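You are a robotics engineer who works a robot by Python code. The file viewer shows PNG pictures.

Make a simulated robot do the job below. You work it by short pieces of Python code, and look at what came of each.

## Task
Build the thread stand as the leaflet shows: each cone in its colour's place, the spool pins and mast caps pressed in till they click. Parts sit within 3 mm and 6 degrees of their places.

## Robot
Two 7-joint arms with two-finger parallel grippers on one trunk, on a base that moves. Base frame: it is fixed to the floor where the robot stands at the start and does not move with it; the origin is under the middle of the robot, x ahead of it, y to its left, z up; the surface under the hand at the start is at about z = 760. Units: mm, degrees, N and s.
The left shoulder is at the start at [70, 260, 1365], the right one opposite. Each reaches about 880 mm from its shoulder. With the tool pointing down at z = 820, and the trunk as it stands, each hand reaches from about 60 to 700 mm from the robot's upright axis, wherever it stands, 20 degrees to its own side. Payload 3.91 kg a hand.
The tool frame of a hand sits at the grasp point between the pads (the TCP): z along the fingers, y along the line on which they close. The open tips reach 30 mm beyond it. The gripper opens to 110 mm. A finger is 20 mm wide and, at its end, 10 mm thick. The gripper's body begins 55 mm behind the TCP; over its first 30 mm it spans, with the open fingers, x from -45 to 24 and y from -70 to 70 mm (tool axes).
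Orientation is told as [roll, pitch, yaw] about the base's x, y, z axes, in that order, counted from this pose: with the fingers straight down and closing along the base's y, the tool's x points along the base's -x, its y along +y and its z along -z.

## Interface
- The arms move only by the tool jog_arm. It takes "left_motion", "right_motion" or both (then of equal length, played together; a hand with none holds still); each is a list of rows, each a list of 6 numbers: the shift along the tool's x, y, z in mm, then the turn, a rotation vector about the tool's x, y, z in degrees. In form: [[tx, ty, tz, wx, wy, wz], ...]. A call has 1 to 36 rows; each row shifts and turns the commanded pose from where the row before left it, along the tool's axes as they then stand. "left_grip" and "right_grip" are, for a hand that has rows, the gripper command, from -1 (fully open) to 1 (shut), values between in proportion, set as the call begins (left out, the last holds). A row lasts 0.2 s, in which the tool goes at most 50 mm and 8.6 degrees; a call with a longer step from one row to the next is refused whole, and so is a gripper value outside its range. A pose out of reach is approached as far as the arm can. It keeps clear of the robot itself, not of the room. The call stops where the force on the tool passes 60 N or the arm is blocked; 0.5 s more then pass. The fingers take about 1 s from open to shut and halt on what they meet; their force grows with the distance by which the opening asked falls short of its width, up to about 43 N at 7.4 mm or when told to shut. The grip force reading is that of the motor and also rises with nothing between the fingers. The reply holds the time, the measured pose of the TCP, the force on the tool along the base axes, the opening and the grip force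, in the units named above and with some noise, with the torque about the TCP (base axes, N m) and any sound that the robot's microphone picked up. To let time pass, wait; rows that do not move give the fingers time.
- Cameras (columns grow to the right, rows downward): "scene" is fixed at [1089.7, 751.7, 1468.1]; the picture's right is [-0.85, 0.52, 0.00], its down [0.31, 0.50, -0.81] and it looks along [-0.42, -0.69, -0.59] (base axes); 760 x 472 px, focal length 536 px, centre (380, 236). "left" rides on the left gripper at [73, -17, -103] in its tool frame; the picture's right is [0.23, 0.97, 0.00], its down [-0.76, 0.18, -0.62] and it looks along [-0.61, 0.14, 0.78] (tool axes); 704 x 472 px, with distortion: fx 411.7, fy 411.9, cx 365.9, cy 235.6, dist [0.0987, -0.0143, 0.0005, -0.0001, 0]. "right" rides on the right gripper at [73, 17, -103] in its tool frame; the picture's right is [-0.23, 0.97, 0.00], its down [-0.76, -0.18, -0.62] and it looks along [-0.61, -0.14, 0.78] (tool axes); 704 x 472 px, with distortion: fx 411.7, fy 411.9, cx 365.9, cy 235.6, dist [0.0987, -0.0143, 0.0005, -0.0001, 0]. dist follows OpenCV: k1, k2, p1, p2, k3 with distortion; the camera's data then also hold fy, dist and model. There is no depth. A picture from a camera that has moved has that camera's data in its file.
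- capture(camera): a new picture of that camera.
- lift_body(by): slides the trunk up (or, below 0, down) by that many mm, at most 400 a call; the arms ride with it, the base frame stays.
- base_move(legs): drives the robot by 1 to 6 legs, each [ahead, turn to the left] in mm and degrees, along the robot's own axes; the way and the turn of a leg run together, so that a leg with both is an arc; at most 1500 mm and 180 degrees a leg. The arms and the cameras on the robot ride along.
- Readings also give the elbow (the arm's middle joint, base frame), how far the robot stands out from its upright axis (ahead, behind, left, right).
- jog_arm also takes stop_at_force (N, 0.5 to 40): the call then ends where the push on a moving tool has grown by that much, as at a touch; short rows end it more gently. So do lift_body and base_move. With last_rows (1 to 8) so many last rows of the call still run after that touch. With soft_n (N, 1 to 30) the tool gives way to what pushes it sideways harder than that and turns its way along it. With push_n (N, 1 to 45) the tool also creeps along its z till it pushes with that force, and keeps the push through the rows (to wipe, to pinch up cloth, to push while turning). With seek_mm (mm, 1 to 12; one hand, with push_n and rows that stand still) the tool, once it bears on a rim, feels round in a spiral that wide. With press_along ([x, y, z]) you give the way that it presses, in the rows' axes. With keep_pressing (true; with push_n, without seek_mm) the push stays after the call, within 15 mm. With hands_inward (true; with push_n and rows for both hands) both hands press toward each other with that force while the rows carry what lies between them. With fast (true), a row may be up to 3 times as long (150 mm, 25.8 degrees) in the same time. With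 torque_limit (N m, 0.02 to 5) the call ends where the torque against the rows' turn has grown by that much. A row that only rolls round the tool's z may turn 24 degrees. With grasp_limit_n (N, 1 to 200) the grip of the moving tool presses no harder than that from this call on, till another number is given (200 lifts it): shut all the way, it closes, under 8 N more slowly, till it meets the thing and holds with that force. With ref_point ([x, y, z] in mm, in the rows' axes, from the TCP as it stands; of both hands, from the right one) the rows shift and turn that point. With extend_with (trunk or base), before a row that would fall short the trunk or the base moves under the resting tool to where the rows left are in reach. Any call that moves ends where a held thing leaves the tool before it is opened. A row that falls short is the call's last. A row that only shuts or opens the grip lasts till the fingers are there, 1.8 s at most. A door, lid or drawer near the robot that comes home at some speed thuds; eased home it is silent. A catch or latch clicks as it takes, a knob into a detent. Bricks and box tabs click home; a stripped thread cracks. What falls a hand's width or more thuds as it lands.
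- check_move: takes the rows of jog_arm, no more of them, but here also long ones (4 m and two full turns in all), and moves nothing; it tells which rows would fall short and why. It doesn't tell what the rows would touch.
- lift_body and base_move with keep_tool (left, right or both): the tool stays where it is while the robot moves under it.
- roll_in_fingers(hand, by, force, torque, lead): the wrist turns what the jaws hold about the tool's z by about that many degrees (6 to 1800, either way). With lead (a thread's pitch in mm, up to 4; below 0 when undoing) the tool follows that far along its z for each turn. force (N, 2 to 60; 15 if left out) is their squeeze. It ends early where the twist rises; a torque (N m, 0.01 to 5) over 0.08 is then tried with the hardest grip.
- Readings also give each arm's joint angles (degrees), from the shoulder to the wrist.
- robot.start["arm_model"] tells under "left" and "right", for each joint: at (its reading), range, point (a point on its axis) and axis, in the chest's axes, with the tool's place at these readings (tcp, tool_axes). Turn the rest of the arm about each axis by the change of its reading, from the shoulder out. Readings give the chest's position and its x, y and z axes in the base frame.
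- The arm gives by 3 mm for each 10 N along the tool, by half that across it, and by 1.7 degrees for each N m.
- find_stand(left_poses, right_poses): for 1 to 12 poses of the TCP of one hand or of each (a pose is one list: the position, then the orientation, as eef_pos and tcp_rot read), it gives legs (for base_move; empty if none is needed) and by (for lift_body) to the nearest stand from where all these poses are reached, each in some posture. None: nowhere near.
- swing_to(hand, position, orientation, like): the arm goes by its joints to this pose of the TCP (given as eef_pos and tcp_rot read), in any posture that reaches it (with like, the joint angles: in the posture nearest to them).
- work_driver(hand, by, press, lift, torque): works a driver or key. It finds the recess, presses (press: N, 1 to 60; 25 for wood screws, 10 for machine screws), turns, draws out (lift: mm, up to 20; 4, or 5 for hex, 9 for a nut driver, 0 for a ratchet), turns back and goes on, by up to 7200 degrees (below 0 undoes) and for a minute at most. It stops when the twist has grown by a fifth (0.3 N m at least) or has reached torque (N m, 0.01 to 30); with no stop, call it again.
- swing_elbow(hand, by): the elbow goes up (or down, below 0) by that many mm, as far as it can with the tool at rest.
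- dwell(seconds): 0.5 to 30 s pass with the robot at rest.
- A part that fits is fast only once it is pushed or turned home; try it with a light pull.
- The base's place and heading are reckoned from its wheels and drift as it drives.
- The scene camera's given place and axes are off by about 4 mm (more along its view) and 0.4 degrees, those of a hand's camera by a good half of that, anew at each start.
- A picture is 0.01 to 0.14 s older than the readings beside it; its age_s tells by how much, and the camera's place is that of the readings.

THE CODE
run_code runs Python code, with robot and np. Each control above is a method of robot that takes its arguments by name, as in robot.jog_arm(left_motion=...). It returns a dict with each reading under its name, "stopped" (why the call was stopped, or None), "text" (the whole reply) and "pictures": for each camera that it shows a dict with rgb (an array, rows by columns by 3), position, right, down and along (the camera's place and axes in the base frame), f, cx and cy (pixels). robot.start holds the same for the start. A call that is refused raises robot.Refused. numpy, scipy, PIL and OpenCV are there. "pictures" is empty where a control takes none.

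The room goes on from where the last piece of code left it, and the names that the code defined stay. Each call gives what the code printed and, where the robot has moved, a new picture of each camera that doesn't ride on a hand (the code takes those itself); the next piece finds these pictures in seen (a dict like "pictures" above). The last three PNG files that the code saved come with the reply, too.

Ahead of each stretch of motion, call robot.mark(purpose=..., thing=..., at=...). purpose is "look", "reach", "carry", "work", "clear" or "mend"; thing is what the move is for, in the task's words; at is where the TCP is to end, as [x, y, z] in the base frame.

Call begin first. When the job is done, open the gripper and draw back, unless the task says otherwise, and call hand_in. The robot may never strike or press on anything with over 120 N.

Request:
begin()

```text
The code runs in /workdir/runs/start0.
time: 0.0
left_eef_pos: [574.1, 262.8, 1050.9]
left_tcp_rot: [0.0, 0.0, -0.1]
left_ft_force: [0.6, 0.8, -0.4]
left_moment: [0.03, 0.01, 0.06]
left_width: 110.2
left_grasp_force: 0.0
left_joint angles: [91.6, 30.4, -103.5, 84.8, -77.5, 2.6, 144.5]
left_elbow: [411.9, 429.2, 1366.7]
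right_eef_pos: [568.7, -282.4, 991.4]
right_tcp_rot: [0.0, -0.1, 0.0]
right_ft_force: [0.4, -0.4, 0.7]
right_moment: [0.0, -0.01, 0.02]
right_width: 110.1
right_grasp_force: 0.1
right_joint angles: [77.5, 32.5, -88.8, 78.9, -82.4, -9.3, 135.7]
right_elbow: [396.0, -438.5, 1293.9]
trunk travel left (down, up): [-875.0, 65.0]
robot x, y, heading: [-2.4, 3.5, 0.0]
stands out: [637.0, 284.0, 503.0, 508.0]
chest position: [-0.3, 0.3, 1364.8]
chest axes: [[1.0, 0.0, -0.0002], [0.0, 1.0, 0.0], [0.0002, 0.0, 1.0]]
at 0 s; pictures: scene
```

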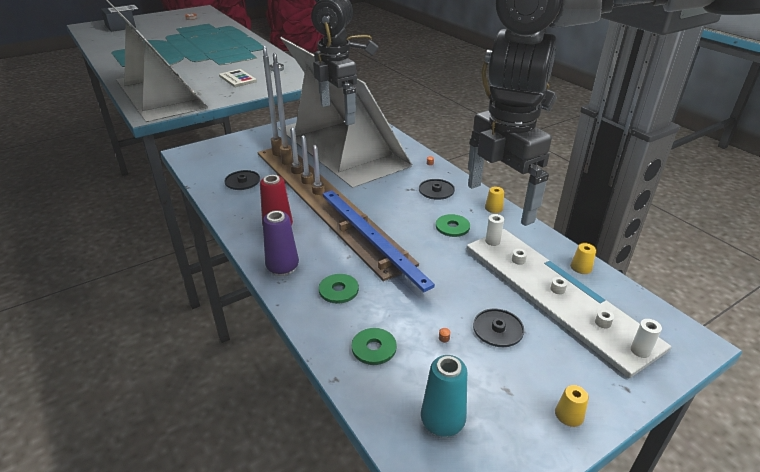

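```python
from PIL import Image
import cv2, json
print(robot.start.keys())
print(robot.start['text'] if 'text' in robot.start else '')
def save(p,name,scale=1):
    im=Image.fromarray(p['rgb'])
    if scale!=1: im=im.resize((int(im.width*scale),int(im.height*scale)),Image.LANCZOS)
    im.save(name)
P={}
for c in ['scene','left','right']:
    r=robot.capture(camera=c); p=r['pictures'][c]; P[c]=p
    print(c,{k:v for k,v in p.items() if k!='rgb'})
    save(p,c+'.png',2)
print(robot.start['arm_model'])
```

```text
dict_keys(['stopped', 'text', 'time', 'left_eef_pos', 'left_tcp_rot', 'left_ft_force', 'left_moment', 'left_width', 'left_grasp_force', 'left_joint angles', 'left_elbow', 'right_eef_pos', 'right_tcp_rot', 'right_ft_force', 'right_moment', 'right_width', 'right_grasp_force', 'right_joint angles', 'right_elbow', 'trunk travel left (down, up)', 'robot x, y, heading', 'stands out', 'chest position', 'chest axes', 'pictures', 'arm_model'])
time: 0.0
left_eef_pos: [574.1, 262.8, 1050.9]
left_tcp_rot: [0.0, 0.0, -0.1]
left_ft_force: [0.6, 0.8, -0.4]
left_moment: [0.03, 0.01, 0.06]
left_width: 110.2
left_grasp_force: 0.0
left_joint angles: [91.6, 30.4, -103.5, 84.8, -77.5, 2.6, 144.5]
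left_elbow: [411.9, 429.2, 1366.7]
right_eef_pos: [568.7, -282.4, 991.4]
right_tcp_rot: [0.0, -0.1, 0.0]
right_ft_force: [0.4, -0.4, 0.7]
right_moment: [0.0, -0.01, 0.02]
right_width: 110.1
right_grasp_force: 0.1
right_joint angles: [77.5, 32.5, -88.8, 78.9, -82.4, -9.3, 135.7]
right_elbow: [396.0, -438.5, 1293.9]
trunk travel left (down, up): [-875.0, 65.0]
robot x, y, heading: [-2.4, 3.5, 0.0]
stands out: [637.0, 284.0, 503.0, 508.0]
chest position: [-0.3, 0.3, 1364.8]
chest axes: [[1.0, 0.0, -0.0002], [0.0, 1.0, 0.0], [0.0002, 0.0, 1.0]]
scene {'position': array([1089.7,  751.7, 1468.1]), 'right': array([-0.8518,  0.5239,  0.    ]), 'down': array([ 0.3097,  0.5035, -0.8066]), 'along': array([-0.4225, -0.687 , -0.5911]), 'f': 535.5, 'cx': 380.0, 'cy': 236.0, 'age_s': 0.052}
left {'position': array([ 500.6,  244.6, 1152.7]), 'right': array([-2.276e-01,  9.738e-01,  2.000e-04]), 'down': array([0.7623, 0.178 , 0.6223]), 'along': array([ 0.6059,  0.1417, -0.7828]), 'f': 411.7, 'cx': 365.9, 'cy': 235.6, 'fy': 411.9, 'dist': array([ 0.0987, -0.0143,  0.0005, -0.0001,  0.    ]), 'model': 'radial', 'age_s': 0.02}
right {'position': array([ 495.8, -266.1, 1094. ]), 'right': array([0.2286, 0.9735, 0.    ]), 'down': array([ 0.7613, -0.1788,  0.6232]), 'along': array([ 0.6067, -0.1424, -0.7821]), 'f': 411.7, 'cx': 365.9, 'cy': 235.6, 'fy': 411.9, 'dist': array([ 0.0987, -0.0143,  0.0005, -0.0001,  0.    ]), 'model': 'radial', 'age_s': 0.023}
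{'left': {'at': [91.62, 30.44, -103.52, 84.81, -77.5, 2.56, 144.5], 'range': [[-66.0, 170.0], [-23.0, 147.0], [-147.0, 147.0], [2.0, 144.0], [-84.0, 84.0], [-115.0, 115.0], [-172.0, 172.0]], 'point': [[69.7, 187.8, 0.1], [69.7, 260.2, 0.1], [167.5, 317.7, 2.9], [411.3, 425.9, 2.6], [569.9, 260.8, -46.3], [572.7, 262.8, -123.7], [572.7, 262.8, -178.7]], 'axis': [[0.0, -1.0, 0.0], [-0.0285, 0.0, 0.9996], [-0.8618, -0.5066, -0.0246], [-0.0907, 0.2015, -0.9753], [-0.8131, -0.5804, -0.0443], [-0.581, 0.8139, 0.0004], [0.0004, -0.0001, 1.0]], 'slides': [False, False, False, False, False, False, False], 'tcp': [572.6, 262.8, -313.7], 'tool_axes': [[-1.0, -0.0003, 0.0004], [-0.0003, 1.0, 0.0001], [-0.0004, 0.0001, -1.0]]}, 'right': {'at': [77.45, 32.5, -88.84, 78.87, -82.43, -9.26, 135.67], 'range': [[-66.0, 170.0], [-23.0, 147.0], [-147.0, 147.0], [2.0, 144.0], [-84.0, 84.0], [-115.0, 115.0], [-172.0, 172.0]], 'point': [[69.7, -187.8, 0.1], [69.7, -260.1, 0.1], [163.2, -321.1, -20.7], [397.6, -437.3, -72.2], [576.8, -290.7, -107.4], [567.9, -282.0, -183.9], [567.9, -282.1, -238.9]], 'axis': [[0.0, -1.0, 0.0], [-0.217, 0.0, -0.9762], [0.8233, -0.5373, -0.183], [0.2063, -0.0171, 0.9783], [0.7058, -0.6899, -0.1609], [0.699, 0.7151, -0.0003], [-0.0002, -0.0003, -1.0]], 'slides': [False, False, False, False, False, False, False], 'tcp': [567.8, -282.1, -373.9], 'tool_axes': [[-1.0, 0.0003, 0.0002], [0.0003, 1.0, -0.0003], [-0.0002, -0.0003, -1.0]]}}
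at 0 s; pictures: scene.png, left.png, right.png
```

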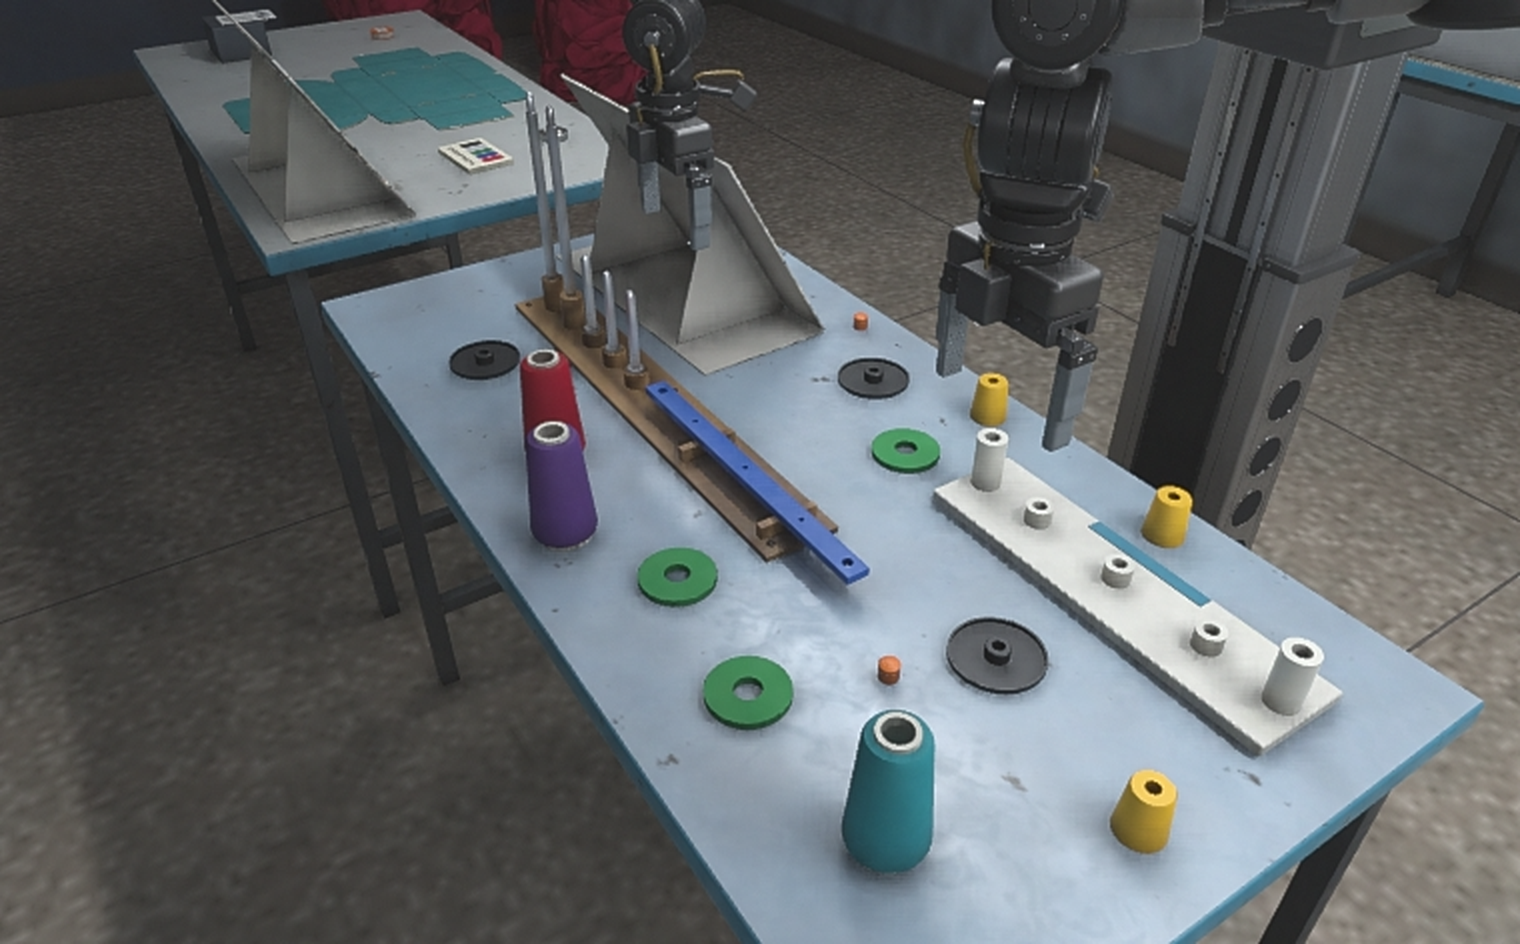

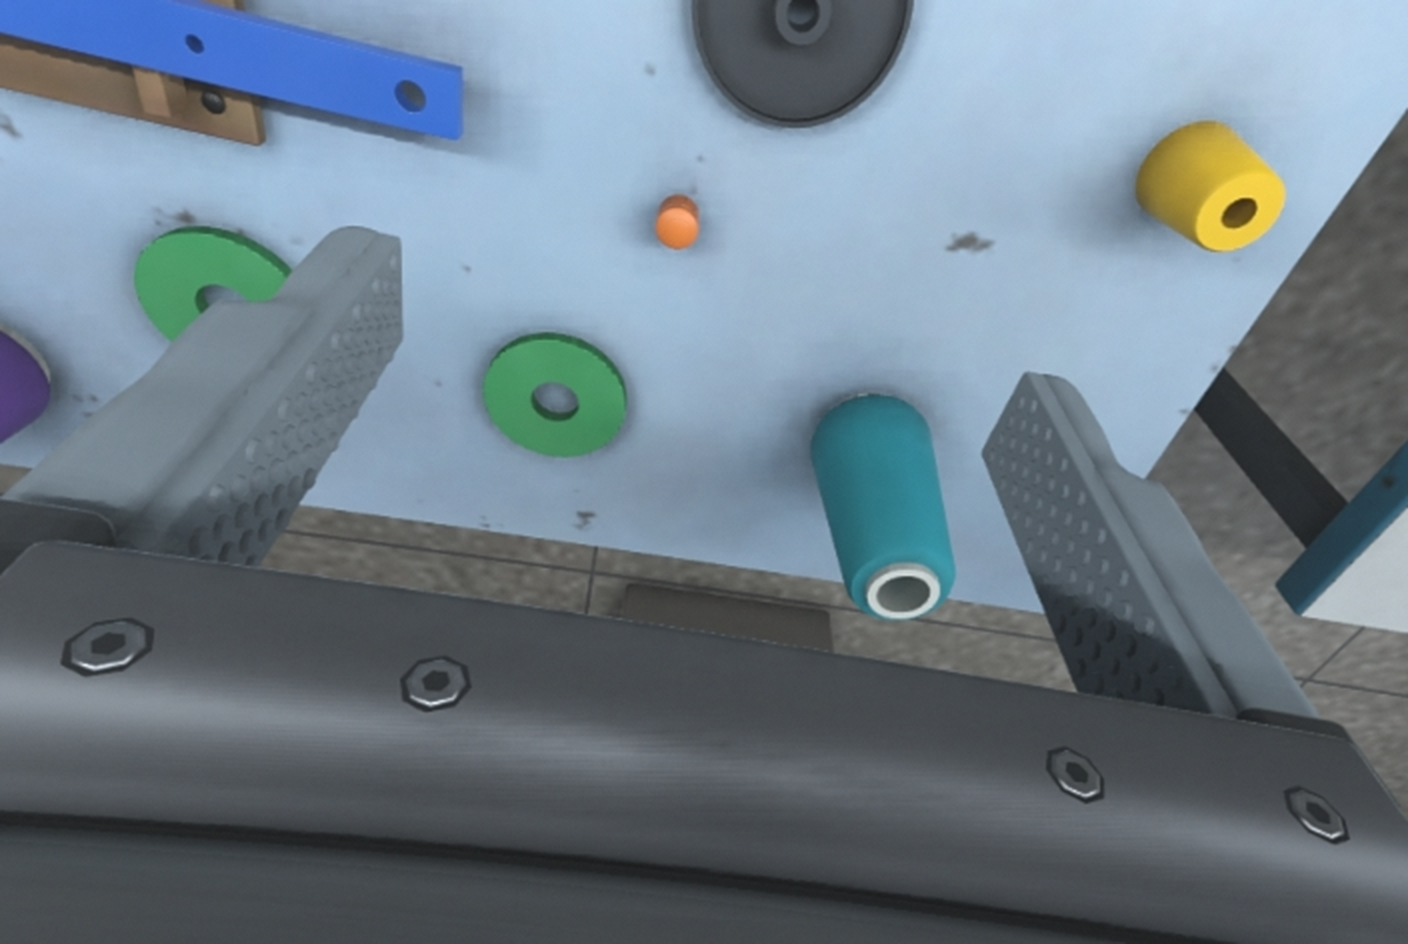

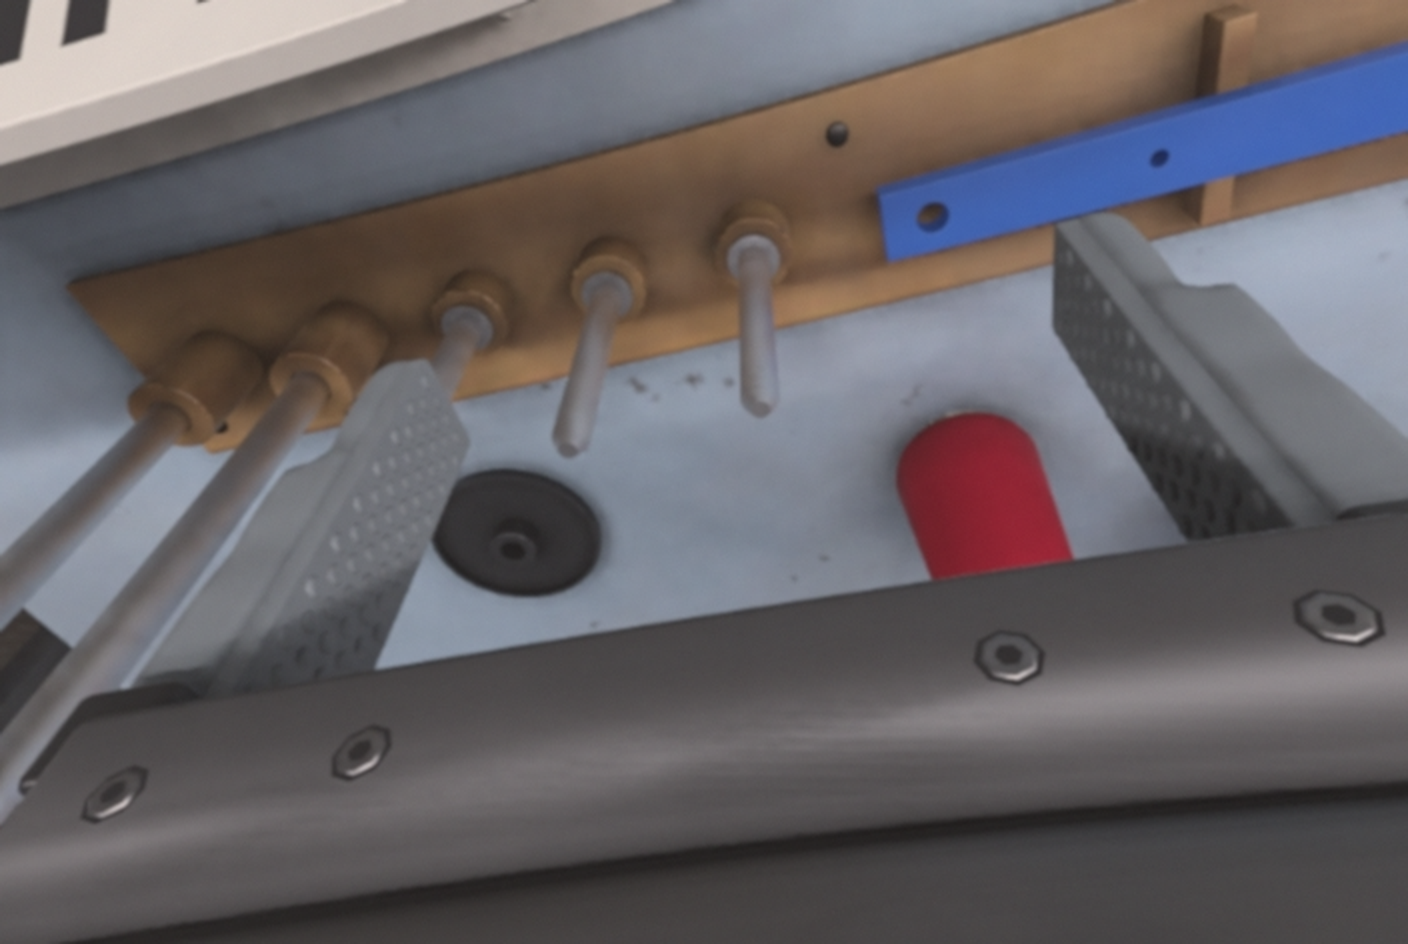

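```python
from scipy.spatial.transform import Rotation as Rot
np.set_printoptions(precision=1,suppress=True,linewidth=160)
def Kd(p):
    K=np.array([[p['f'],0,p['cx']],[0,p.get('fy',p['f']),p['cy']],[0,0,1.]])
    d=np.array(p['dist'],float) if 'dist' in p else np.zeros(5)
    return K,d
def camR(p):
    M=np.array([p['right'],p['down'],p['along']],float).T
    U,_,Vt=np.linalg.svd(M); return U@Vt
def ray(p,u,v):
    K,d=Kd(p)
    x=cv2.undistortPointsIter(np.array([[[u,v]]],float),K,d,None,None,(3,50,1e-10))[0,0]
    r=camR(p)@np.array([x[0],x[1],1]); return np.array(p['position'],float),r/np.linalg.norm(r)
def onz(p,u,v,z):
    o,r=ray(p,u,v); return o+r*(z-o[2])/r[2]
def proj(p,X):
    X=np.atleast_2d(np.array(X,float)); K,d=Kd(p)
    Xc=(X-p['position'])@camR(p)
    uv,_=cv2.projectPoints(Xc,np.zeros(3),np.zeros(3),K,d); uv=uv[:,0]
    return uv if len(uv)>1 else uv[0]
def tri(obs):
    A=np.zeros((3,3));b=np.zeros(3);rs=[]
    for p,u,v in obs:
        o,r=ray(p,u,v);M=np.eye(3)-np.outer(r,r);A+=M;b+=M@o;rs.append((o,M))
    X=np.linalg.solve(A,b)
    return X,[round(float(np.linalg.norm(M@(X-o))),1) for o,M in rs]
def crop(p,x0,y0,x1,y1,s,name=None):
    im=Image.fromarray(p['rgb']).crop((x0,y0,x1,y1)).resize(((x1-x0)*s,(y1-y0)*s),Image.BICUBIC)
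    if name: im.save(name)
    return im
S=P['scene'];L0=P['left'];R0=P['right']
def h(u): return (u+.5)/2-.5
pts={'easel front-left corner':(822,328),'easel rear-left':(708,374),'easel rear right':(565,255),'tableA':(322,303),'tableB':(1482,705),'table C':(790,250),
'dish1':(484,360),'dish2':(873,378),'dish3':(997,655),'felt1':(906,450),'felt2':(678,576),'felt3':(748,692),'cap1':(861,326),'cap2':(889,676),
'y1':(989,415),'y2':(1165,533),'y3':(1142,832),'teal':(887,840),'purple':(563,525),
'base c1':(935,500),'base c2':(1258,755),'base c3':(1342,698),'rack1':(517,307),'rack2':(768,560),'rack3':(838,530)}
for k,(u,v) in pts.items(): print(k,onz(S,h(u),h(v),760))
print('pin1 top',tri([(S,h(631),h(292)),(R0,h(759),h(405))]))
print('pin2 top',tri([(S,h(607),h(273)),(R0,h(568),h(445))]))
print('teal top',tri([(S,h(898),h(731)),(L0,h(903),h(593))]))
print('y3 top',tri([(S,h(1153),h(788)),(L0,h(1239),h(213))]))
print('cap2 top',tri([(S,h(889),h(663)),(L0,h(677),h(228))]))
print('felt3 top',tri([(S,h(748),h(688)),(L0,h(555),h(401))]))
print('dish3 top',tri([(S,h(997),h(646)),(L0,h(803),h(15))]))
print('dish1 top',tri([(S,h(484),h(354)),(R0,h(512),h(550))]))
print('bar hole L',tri([(S,h(848),h(562)),(L0,h(410),h(96))]))
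print('bar hole R',tri([(S,h(662),h(391)),(R0,h(932),h(216))]))
crop(S,220,10,460,220,6,'a.png');crop(S,440,180,700,400,6,'b.png')
```

```text
easel front-left corner [ 336.2 -312.6  760. ]
easel rear-left [ 529.1 -288.   760. ]
easel rear right [ 542.9 -714.7  760. ]
tableA [ 902.1 -747.4  760. ]
tableB [231.1 543.9 760. ]
table C [ 236.5 -547.6  760. ]
dish1 [ 760.9 -472.1  760. ]
dish2 [ 355.2 -169.5  760. ]
dish3 [547.5 279.8 760. ]
felt1 [417.9 -20.9 760. ]
felt2 [743.6  33.4 760. ]
felt3 [762.9 199.4 760. ]
cap1 [ 287.3 -289.2  760. ]
cap2 [646.5 248.9 760. ]
y1 [287.1 -26.8 760. ]
y2 [281.4 239.3 760. ]
y3 [578.7 479.4 760. ]
teal [749.6 382.6 760. ]
purple [ 808.7 -100.5  760. ]
base c1 [449.3  70.3 760. ]
base c2 [440.9 477.9 760. ]
base c3 [326.8 475.7 760. ]
rack1 [ 669.6 -590.1  760. ]
rack2 [655.1  59.5 760. ]
rack3 [567.9  57.4 760. ]
pin1 top (array([ 625.5, -289.2,  900. ]), [1.0, 1.0])
pin2 top (array([ 627.9, -347.8,  899.8]), [2.2, 2.2])
teal top (array([754.1, 384.8, 890.6]), [0.8, 0.8])
y3 top (array([583.6, 477.4, 814.4]), [1.6, 1.6])
cap2 top (array([652.4, 254. , 784.1]), [0.1, 0.1])
felt3 top (array([767.3, 207.3, 774.8]), [0.2, 0.2])
dish3 top (array([558.3, 286.8, 783.4]), [0.4, 0.4])
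dish1 top (array([ 765. , -448.4,  780.6]), [1.4, 1.4])
bar hole L (array([618.3, 143. , 802.3]), [0.1, 0.1])
bar hole R (array([ 625.7, -222.7,  800.4]), [0.7, 0.7])
at 0 s; pictures: a.png, b.png
```

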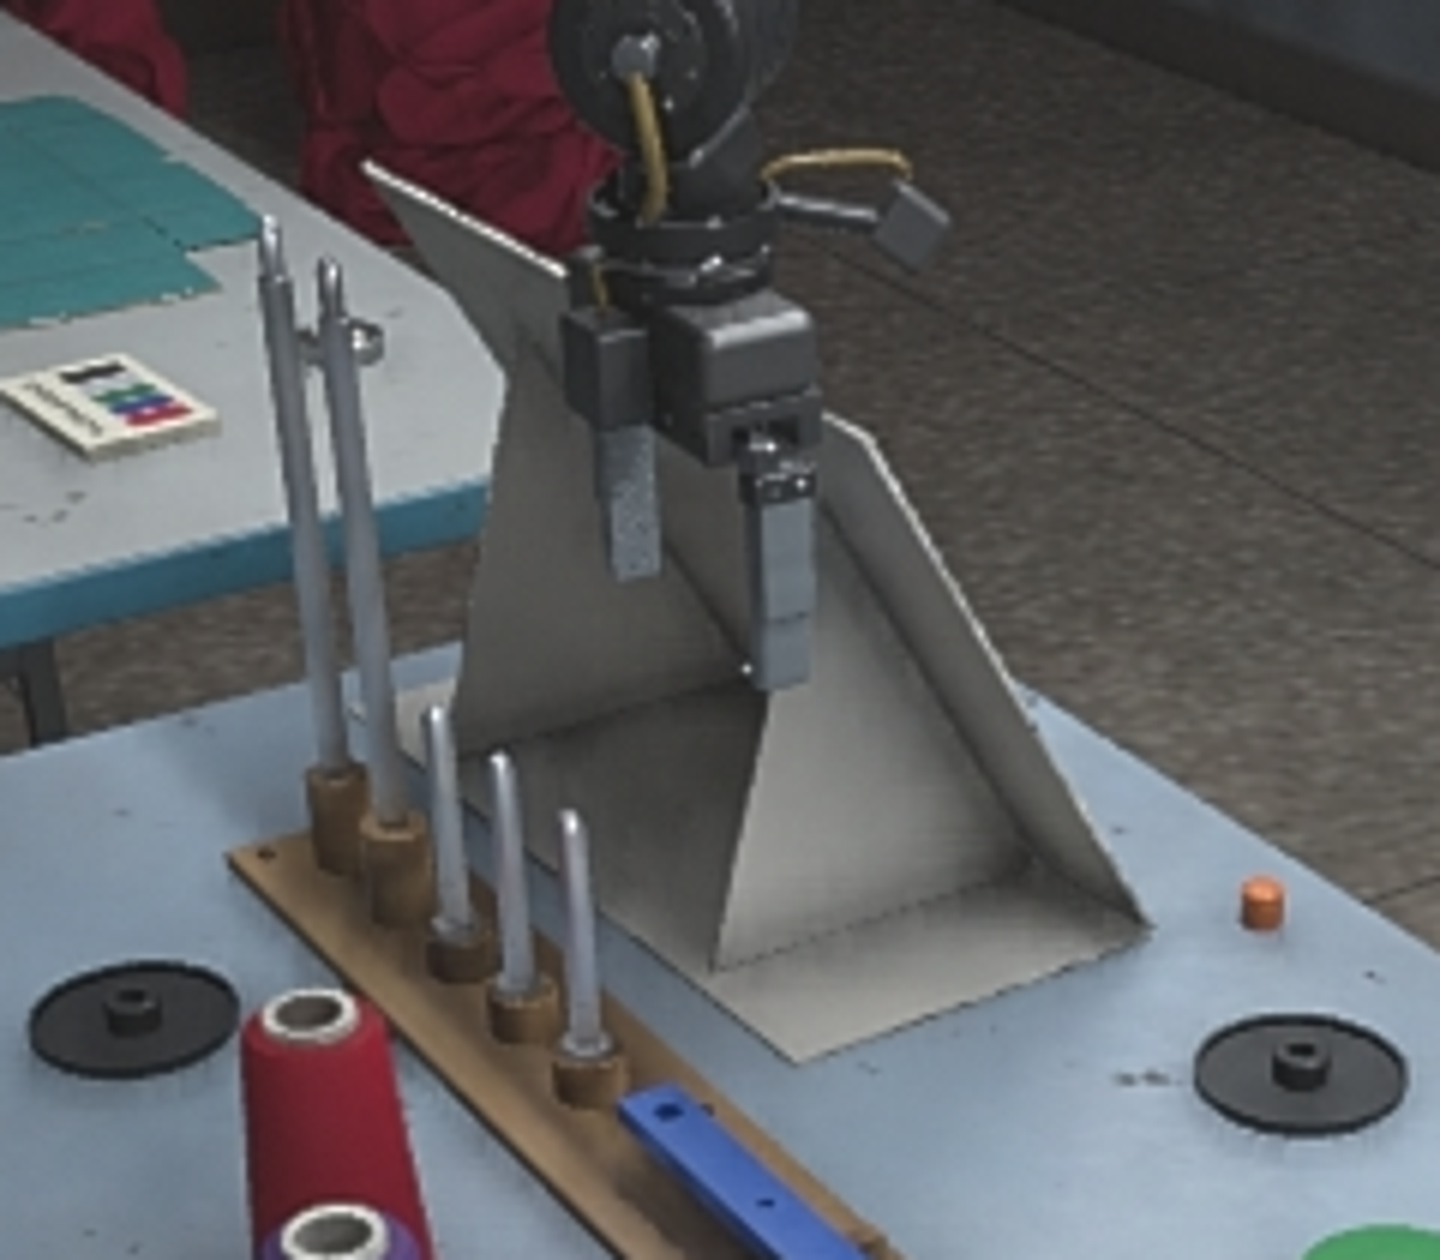

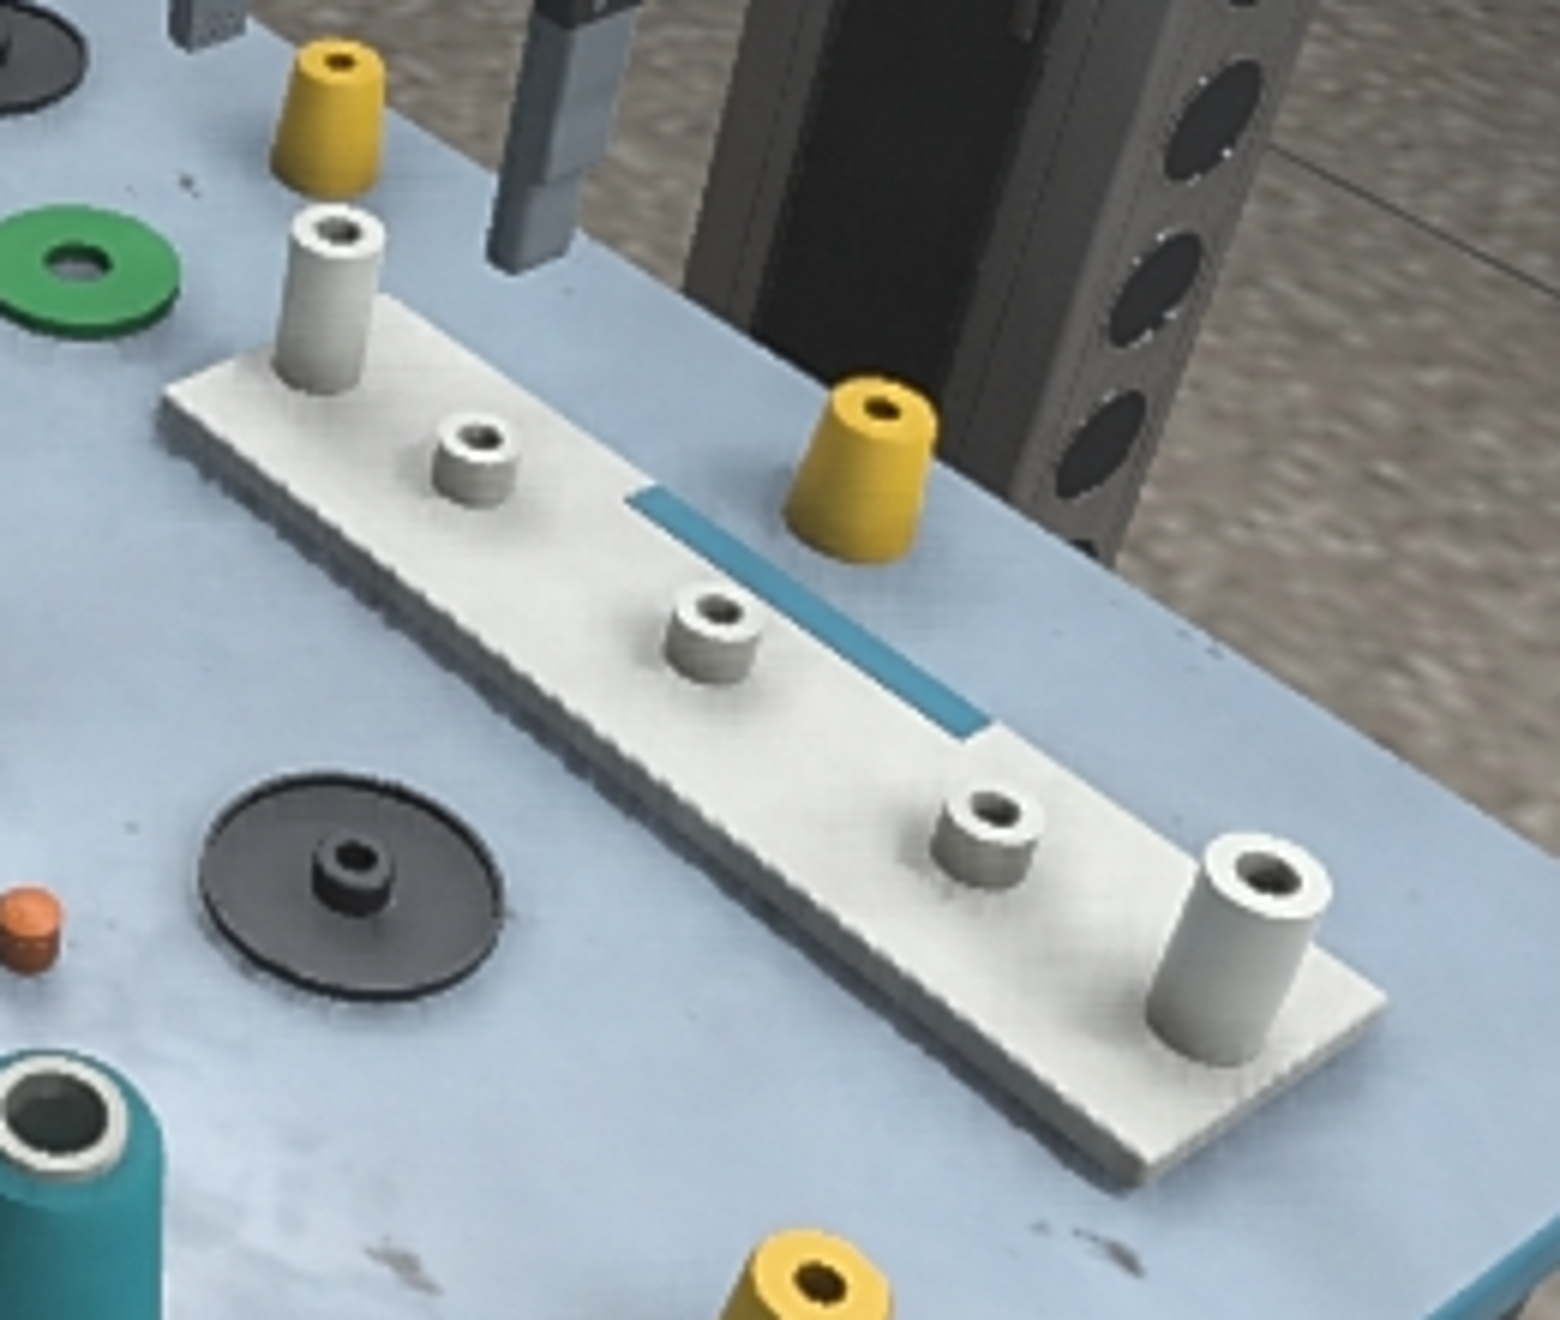

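```python
def onplane(p,u,v,n,d):
    o,r=ray(p,u,v);n=np.array(n,float);return o+r*(d-n@o)/(n@r)
def c6(u,v,x0=220,y0=10): return (x0+(u+.5)/6-.5,y0+(v+.5)/6-.5)
for z in (765,770):
    print(z,onz(S,*c6(1152,928),z),onz(S,*c6(800,1062),z),onz(S,*c6(395,695),z))
for y in (-280,-290,-300,-310):
    print(y,onplane(S,*c6(872,435),[0,1,0],y))
for z in (980,1000,1020,1040):
    print(z,onz(S,*c6(368,163),z),onz(S,*c6(872,435),z), onz(R0,h(0),h(125),z),onz(R0,h(450),h(0),z))
# mast tops
for y in (-480,-500,-520,-540):
    print(y,onplane(S,*c6(268,217),[0,1,0],y),onplane(S,*c6(328,260),[0,1,0],y))
print(tri([(S,*c6(338,775)),(R0,h(172),h(417))]),tri([(S,*c6(393,823)),(R0,h(308),h(385))]))
print(tri([(S,*c6(228,857)),(R0,h(210),h(452))]))
```

```text
765 [ 341.2 -301.5  765. ] [ 534.4 -282.5  765. ] [ 533.2 -711.5  765. ]
770 [ 346.5 -294.   770. ] [ 538.4 -275.1  770. ] [ 537.1 -701.1  770. ]
-280 [ 495.5 -280.  1030.2]
-290 [ 489.7 -290.  1026. ]
-300 [ 484.  -300.  1021.7]
-310 [ 478.2 -310.  1017.5]
980 [ 452.1 -877.5  980. ] [ 427.3 -398.3  980. ] [ 508.9 -363.7  980. ] [ 507.  -303.1  980. ]
1000 [ 478.2 -810.7 1000. ] [ 454.5 -351.2 1000. ] [ 506.6 -346.6 1000. ] [ 505.1 -296.6 1000. ]
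1020 [ 504.3 -744.  1020. ] [ 481.6 -304.1 1020. ] [ 504.3 -329.5 1020. ] [ 503.1 -290.1 1020. ]
1040 [ 530.4 -677.2 1040. ] [ 508.8 -256.9 1040. ] [ 502.  -312.3 1040. ] [ 501.1 -283.6 1040. ]
-480 [ 651.4 -480.  1085. ] [ 628.8 -480.  1064.6]
-500 [ 644.3 -500.  1078.8] [ 621.3 -500.  1058. ]
-520 [ 637.1 -520.  1072.5] [ 613.8 -520.  1051.5]
-540 [ 630.  -540.  1066.3] [ 606.4 -540.  1044.9]
(array([ 633.8, -524.7,  820.7]), [2.7, 2.7]) (array([ 631.6, -466.9,  821.1]), [2.9, 2.9])
(array([ 677.9, -563.7,  774.5]), [2.4, 2.4])
at 0 s; pictures: none, as the robot has not moved
```

```python
from scipy.spatial.transform import Slerp
R00=np.diag([-1.,1,-1])
def Rm(rpy): return Rot.from_euler('xyz',rpy,degrees=True).as_matrix()@R00
def rpy(R): return Rot.from_matrix(R@R00).as_euler('xyz',degrees=True)
ST=dict(robot.start)
def upd(r):
    global ST
    for k,v in r.items():
        if k not in('pictures',): ST[k]=v
    return r
def pose(hd): return np.array(ST[hd+'_eef_pos'],float),Rm(ST[hd+'_tcp_rot'])
def toR(o): 
    o=np.array(o,float)
    return o if o.shape==(3,3) else Rm(o)
def dense(p0,R0_,wps,blend=40):
    # polyline through waypoints, corners rounded; returns dense positions and rotations
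    Ps=[p0]+[np.array(w[0],float) for w in wps]; Rs=[R0_]
    for w in wps: Rs.append(Rs[-1] if len(w)<2 or w[1] is None else toR(w[1]))
    n=len(Ps)-1
    sl=Slerp(np.arange(n+1),Rot.from_matrix(np.array(Rs)))
    Ls=[max(np.linalg.norm(Ps[i+1]-Ps[i]),1e-6) for i in range(n)]
    def lin(t):
        i=min(int(t),n-1);return Ps[i]+(Ps[i+1]-Ps[i])*(t-i)
    ts=np.linspace(0,n,n*200+1);out=[];tt=[]
    for t in ts:
        k=int(round(t));q=lin(t)
        if 0<k<n:
            b=blend[k-1] if hasattr(blend,'__len__') else blend
            a0=min(b/Ls[k-1],.5);a1=min(b/Ls[k],.5)
            if b>0 and k-a0<t<k+a1:
                s=(t-(k-a0))/a0/2 if t<k else .5+(t-k)/a1/2
                q=(1-s)**2*lin(k-a0)+2*s*(1-s)*Ps[k]+s*s*lin(k+a1)
        out.append(q)
    return np.array(out),sl(ts)
def plan(hd,wps,step=40,ang=7.5,blend=40,n=None,start=None,ease=True):
    p0,Rr=pose(hd) if start is None else start
    Q,RR=dense(p0,Rr,wps,blend)
    dp=np.linalg.norm(np.diff(Q,axis=0),axis=1);da=np.degrees((RR[:-1].inv()*RR[1:]).magnitude())
    c=np.concatenate([[0],np.cumsum(np.maximum(dp/step,da/ang)+1e-9)])
    T=c[-1]
    N=max(1,int(np.ceil(T+(1 if ease and T>2 else 0)))) if n is None else n
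    w=np.ones(N)
    if ease and N>2 and N-1>=T-1e-6: w[0]=w[-1]=.5
    s=np.concatenate([[0],np.cumsum(w)]);s=s/s[-1]*T
    idx=np.interp(s,c,np.arange(len(c)))
    sl=Slerp(np.arange(len(c)),RR)
    Pk=np.array([np.interp(idx,np.arange(len(c)),Q[:,j]) for j in range(3)]).T;Rk=sl(np.clip(idx,0,len(c)-1)).as_matrix()
    rows=[]
    for i in range(N):
        rows.append([float(x) for x in np.concatenate([Rk[i].T@(Pk[i+1]-Pk[i]),Rot.from_matrix(Rk[i].T@Rk[i+1]).as_rotvec(degrees=True)])])
    return rows
def show(r,hd=None):
    for k in ([hd] if hd else ['left','right']):
        print(k,'pos',r[k+'_eef_pos'],'rot',r[k+'_tcp_rot'],'F',r[k+'_ft_force'],'M',r[k+'_moment'],'w',r[k+'_width'],'gf',r[k+'_grasp_force'])
    ex=[l for l in r['text'].split('\n') if not l.startswith(('left_','right_','time','trunk travel','robot x','stands out','chest '))]
    print(' t',r['time'],'stopped',r['stopped'],ex if ex else '')
def go(hd,wps,grip=None,step=40,ang=7.5,blend=40,hold=0,quiet=False,n=None,ease=True,**kw):
    rows=plan(hd,wps,step,ang,blend,n=n,ease=ease)+[[0.]*6]*hold
    a={hd+'_motion':rows}
    if grip is not None:a[hd+'_grip']=grip
    r=upd(robot.jog_arm(**a,**kw))
    if not quiet: show(r,hd)
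    return r
def chk(hd,wps,start=None,**kw):
    r=robot.check_move(**{hd+'_motion':plan(hd,wps,**kw)});print(r['text']);return r
def gw(w): return float(np.clip(1-2*w/110.,-1,1))
def cap(c,name=None,s=2):
    r=upd(robot.capture(camera=c));p=r['pictures'][c]
    if name: save(p,name,s)
    return p
CAM={'left':(np.array([73,-17,-103.]),np.array([[.23,.97,0],[-.76,.18,-.62],[-.61,.14,.78]])),'right':(np.array([73,17,-103.]),np.array([[-.23,.97,0],[-.76,-.18,-.62],[-.61,-.14,.78]]))}
def simcam(hd,pos,o):
    R=toR(o);t,M=CAM[hd];q=dict(P[hd]);q['position']=np.array(pos)+R@t;q['right'],q['down'],q['along']=(R@M.T).T;return q
leaf=[(503,-285,1030),(503,-710,1030),(345,-710,768),(345,-285,768)]
for pos,o in [((260,-440,1110),(0,-25,-5)),((250,-400,1100),(0,-28,-10)),((230,-420,1080),(0,-32,-5)),((250,-380,1130),(0,-22,-15))]:
    q=simcam('right',pos,o);print(pos,o,q['position'],proj(q,leaf).round().tolist())
    chk('right',[((540,-240,1110),None),((400,-290,1130),None),(pos,o)])
```

```text
(260, -440, 1110) (0, -25, -5) [ 152.2 -413.5 1172.5] [[630.0, 222.0], [177.0, 315.0], [86.0, 8.0], [559.0, -194.0]]
right hand would fall short: row 8, 9, 11, 12, 13 (row 8: joint 5, 7 at its end (1 is at the shoulder); short by 41.0 mm and 4.0 degrees; the last pose is in reach with the trunk moved by -300.0 mm; with extend_with the robot looks for a place from which the rows are in reach)
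(250, -400, 1100) (0, -28, -10) [ 141.9 -363.7 1156.7] [[605.0, 222.0], [185.0, 319.0], [79.0, 37.0], [518.0, -202.0]]
right hand would fall short: row 8, 9, 10, 11, 12, 13 (row 8: joint 5, 7 at its end (1 is at the shoulder); short by 39.0 mm and 3.0 degrees; the last pose is in reach with the trunk moved by -350.0 mm; with extend_with the robot looks for a place from which the rows are in reach)
(230, -420, 1080) (0, -32, -5) [ 115.4 -392.9 1128.7] [[597.0, 237.0], [176.0, 318.0], [58.0, 16.0], [543.0, -185.0]]
right hand would fall short: row 8, 9, 10, 11, 12, 13, 14 (row 8: joint 5, 7 at its end (1 is at the shoulder); short by 37.0 mm and 2.0 degrees; the last pose is in reach with the trunk moved by -400.0 mm; with extend_with the robot looks for a place from which the rows are in reach)
(250, -380, 1130) (0, -22, -15) [ 151.8 -336.1 1198.2] [[602.0, 215.0], [209.0, 328.0], [126.0, 80.0], [487.0, -154.0]]
right hand would fall short: row 8, 9, 10, 11, 12, 13 (row 8: joint 5, 7 at its end (1 is at the shoulder); short by 33.0 mm and 1.0 degrees; the last pose is in reach with the trunk moved by -350.0 mm; with extend_with the robot looks for a place from which the rows are in reach)
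at 0 s; pictures: scene
```

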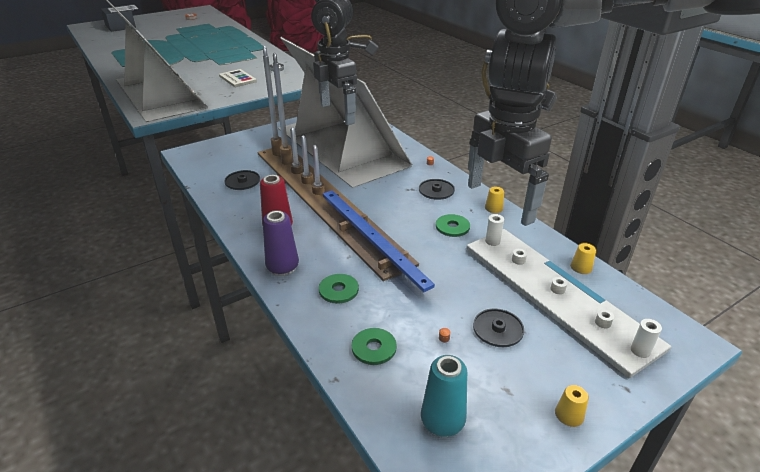

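```python
from scipy.optimize import least_squares
AM=robot.start['arm_model']
def fk(hd,q,chest=None,full=False):
    m=AM[hd];R=np.eye(3);t=np.zeros(3);pts=[]
    for i in range(7):
        a=np.array(m['axis'][i]);p=np.array(m['point'][i]);pts.append(R@p+t)
        Ri=Rot.from_rotvec(a/np.linalg.norm(a)*np.radians(q[i]-m['at'][i])).as_matrix()
        t=R@(p-Ri@p)+t;R=R@Ri
    c=np.array(ST['chest position']) if chest is None else np.array(chest)
    pos=R@np.array(m['tcp'])+t+c;Rt=R@np.array(m['tool_axes']).T
    if full:return pos,Rt,np.array(pts)+c
    return pos,Rt
def ik(hd,pos,o,q0=None,chest=None,marg=3):
    rg=np.array(AM[hd]['range']);q0=np.array(ST[hd+'_joint angles'] if q0 is None else q0,float);R=toR(o)
    def f(q):
        p,Rt=fk(hd,q,chest);return np.concatenate([p-pos,3*Rot.from_matrix(R.T@Rt).as_rotvec(degrees=True),.01*(q-q0)])
    s=least_squares(f,np.clip(q0,rg[:,0]+marg+.1,rg[:,1]-marg-.1),bounds=(rg[:,0]+marg,rg[:,1]-marg),max_nfev=60)
    return s.x,np.linalg.norm(s.fun[:6])
print(fk('right',ST['right_joint angles']))
for pos,o in [((260,-440,1110),(0,-25,-5)),((250,-400,1100),(0,-28,-10)),((250,-380,1050),(0,-22,-15)),((250,-380,1050),(0,-22,-30)),((250,-300,1050),(0,-25,-35)),((280,-300,1100),(0,-15,-35)),((280,-400,1100),(0,-10,-15)),((280,-400,1100),(0,0,-15)),((250,-450,1050),(0,-20,0)),((250,-450,1050),(0,-20,20))]:
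    q,e=ik('right',pos,o);c=simcam('right',pos,o);print(pos,o,q,round(e,1),proj(c,leaf).round().tolist())
```

```text
(array([ 568.1, -281.5,  991.5]), array([[-1.,  0.,  0.],
       [ 0.,  1.,  0.],
       [-0.,  0., -1.]]))
(260, -440, 1110) (0, -25, -5) [ -8.7 125.6 -51.6 141.   -0.1 -11.3 115.8] 52.5 [[630.0, 222.0], [177.0, 315.0], [86.0, 8.0], [559.0, -194.0]]
(250, -400, 1100) (0, -28, -10) [ -9.2 119.4 -50.9 141.   -0.  -12.4 117. ] 82.9 [[605.0, 222.0], [185.0, 319.0], [79.0, 37.0], [518.0, -202.0]]
(250, -380, 1050) (0, -22, -15) [-47.3 124.7 -20.8 141.   -0.1 -27.4 136.3] 72.5 [[646.0, 310.0], [200.0, 402.0], [112.0, 131.0], [512.0, -102.0]]
(250, -380, 1050) (0, -22, -30) [ 112.2   79.4 -144.   141.   -56.4  -26.2  169. ] 81.9 [[780.0, 271.0], [301.0, 396.0], [199.0, 162.0], [540.0, -174.0]]
(250, -300, 1050) (0, -25, -35) [  98.    67.  -144.   141.   -35.5  -36.4  169. ] 120.1 [[652.0, 284.0], [293.0, 386.0], [192.0, 183.0], [439.0, -103.0]]
(280, -300, 1100) (0, -15, -35) [ 121.    71.9 -144.   141.   -49.4   -7.9  169. ] 113.0 [[619.0, 255.0], [275.0, 407.0], [192.0, 199.0], [412.0, -74.0]]
(280, -400, 1100) (0, -10, -15) [ 131.6   74.8 -144.   141.   -69.7   -2.3  165.1] 46.9 [[672.0, 282.0], [194.0, 411.0], [145.0, 140.0], [511.0, -78.0]]
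(280, -400, 1100) (0, 0, -15) [ 130.4   70.1 -144.   141.   -69.6    2.9  169. ] 26.3 [[698.0, 334.0], [184.0, 474.0], [167.0, 192.0], [510.0, 4.0]]
(250, -450, 1050) (0, -20, 0) [-19.8 116.8 -46.7 141.   -0.3 -24.9 108.1] 25.5 [[647.0, 334.0], [144.0, 403.0], [84.0, 70.0], [574.0, -62.0]]
(250, -450, 1050) (0, -20, 20) [-14.6 116.3 -50.8 141.   -0.8 -20.1  87.9] 11.5 [[510.0, 362.0], [-56.0, 397.0], [-53.0, -43.0], [509.0, 19.0]]
at 0 s; pictures: none, as the robot has not moved
```

```python
for pos,o in [((250,-540,1080),(0,-25,10)),((230,-560,1090),(0,-28,15)),((230,-580,1100),(0,-25,20)),((220,-560,1060),(0,-32,15)),((250,-580,1120),(0,-20,25))]:
    q,e=ik('right',pos,o);c=simcam('right',pos,o);print(pos,o,q,round(e,1),proj(c,leaf).round().tolist())
    chk('right',[((560,-280,1100),(0,0,5)),((420,-480,1120),(0,-10,15)),(pos,o)])
```

```text
(250, -540, 1080) (0, -25, 10) [  86.9  118.7 -100.3  134.4  -54.3   -9.3   91. ] 0.0 [[658.0, 278.0], [179.0, 328.0], [121.0, -41.0], [648.0, -96.0]]
every row is in reach
(230, -560, 1090) (0, -28, 15) [ 89.8 125.  -99.8 130.6 -54.8  -1.   78.3] 0.0 [[616.0, 267.0], [179.0, 305.0], [125.0, -67.0], [628.0, -73.0]]
every row is in reach
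(230, -580, 1100) (0, -25, 20) [ 88.4 122.7 -94.9 125.8 -60.5   4.4  73.3] 0.0 [[599.0, 284.0], [173.0, 304.0], [149.0, -64.0], [613.0, -23.0]]
every row is in reach
(220, -560, 1060) (0, -32, 15) [  90.1  127.9 -109.7  128.2  -43.8   -1.8   69.9] 0.0 [[613.0, 275.0], [180.0, 322.0], [108.0, -60.0], [637.0, -73.0]]
every row is in reach
(250, -580, 1120) (0, -20, 25) [ 87.4 116.  -87.3 124.5 -70.4   6.6  74.8] 0.0 [[578.0, 298.0], [140.0, 291.0], [153.0, -80.0], [591.0, 10.0]]
every row is in reach
at 0 s; pictures: scene
```

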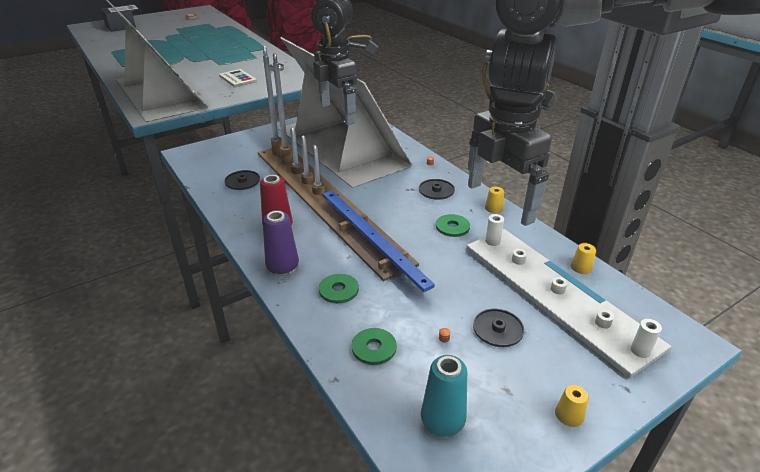

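```python
pos,o=(235,-575,1140),(0,-19,19)
c=simcam('right',pos,o);print(proj(c,leaf).round().tolist())
wp=[((565,-275,1105),(0,0,5)),((430,-480,1135),(0,-8,15)),(pos,o)]
r=chk('right',wp)
if 'every row' in r['text']:
    robot.mark(purpose='look',thing='leaflet',at=list(pos))
    go('right',wp,blend=[40,100])
    LF1=cap('right','lf.png',2)
```

```text
[[601.0, 281.0], [181.0, 288.0], [177.0, -42.0], [599.0, -8.0]]
right hand would fall short: row 12, 13, 14, 15, 16 (row 12: joint 3, 5 at its end (1 is at the shoulder); short by 11.0 mm and 1.0 degrees; another posture of the arm reaches the last pose; with extend_with the robot looks for a place from which the rows are in reach)
at 0 s; pictures: scene
```

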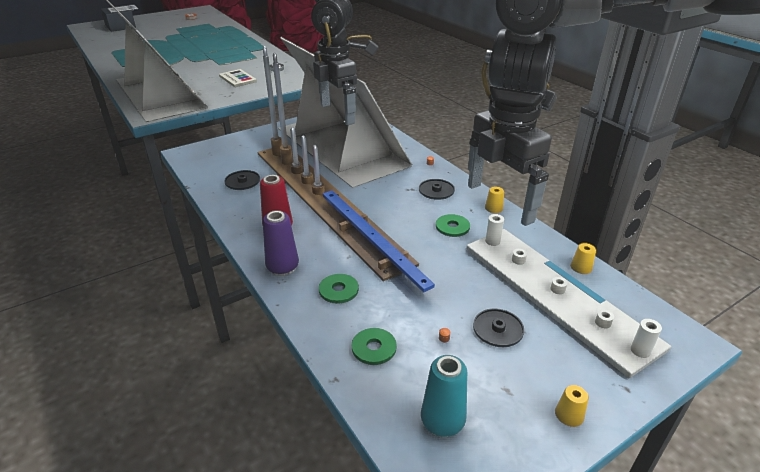

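```python
for pos,o in [((235,-580,1120),(0,-20,20)),((225,-580,1110),(0,-21,20)),((215,-590,1110),(0,-22,22))]:
    c=simcam('right',pos,o);print(pos,o,proj(c,leaf).round().tolist())
    wp=[((560,-280,1100),(0,0,5)),((420,-480,1115),(0,-10,15)),(pos,o)]
    r=chk('right',wp,blend=[40,100])
```

```text
(235, -580, 1120) (0, -20, 20) [[604.0, 295.0], [176.0, 303.0], [173.0, -41.0], [606.0, 0.0]]
every row is in reach
(225, -580, 1110) (0, -21, 20) [[600.0, 301.0], [177.0, 313.0], [171.0, -30.0], [603.0, 8.0]]
every row is in reach
(215, -590, 1110) (0, -22, 22) [[586.0, 302.0], [178.0, 311.0], [175.0, -30.0], [596.0, 20.0]]
every row is in reach
at 0 s; pictures: scene
```

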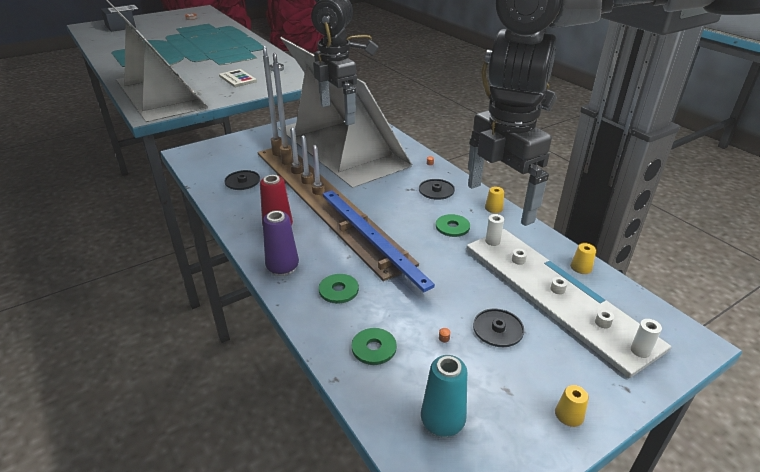

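```python
pos,o=(225,-580,1110),(0,-21,20)
wp=[((560,-280,1100),(0,0,5)),((420,-480,1115),(0,-10,15)),(pos,o)]
robot.mark(purpose='look',thing='leaflet',at=list(pos))
go('right',wp,blend=[40,100])
print(ST['right_joint angles'],ST['chest position'])
LF1=cap('right')
Image.fromarray(LF1['rgb'][::-1,::-1]).resize((1408,944),Image.LANCZOS).save('lf.png')
```

```text
right pos [221.1, -582.3, 1111.5] rot [0.0, -20.8, 19.9] F [0.1, -0.6, -0.4] M [0.01, -0.04, 0.02] w 110.1 gf 0.0
 t 3.5 stopped None ["right joints allow a turn about the tool's z of: [90.0, -240.0]"]
[89.4, 121.8, -90.6, 127.1, -68.8, 4.7, 76.1] [0.0, -0.4, 1363.7]
at 4 s; pictures: scene, lf.png
```

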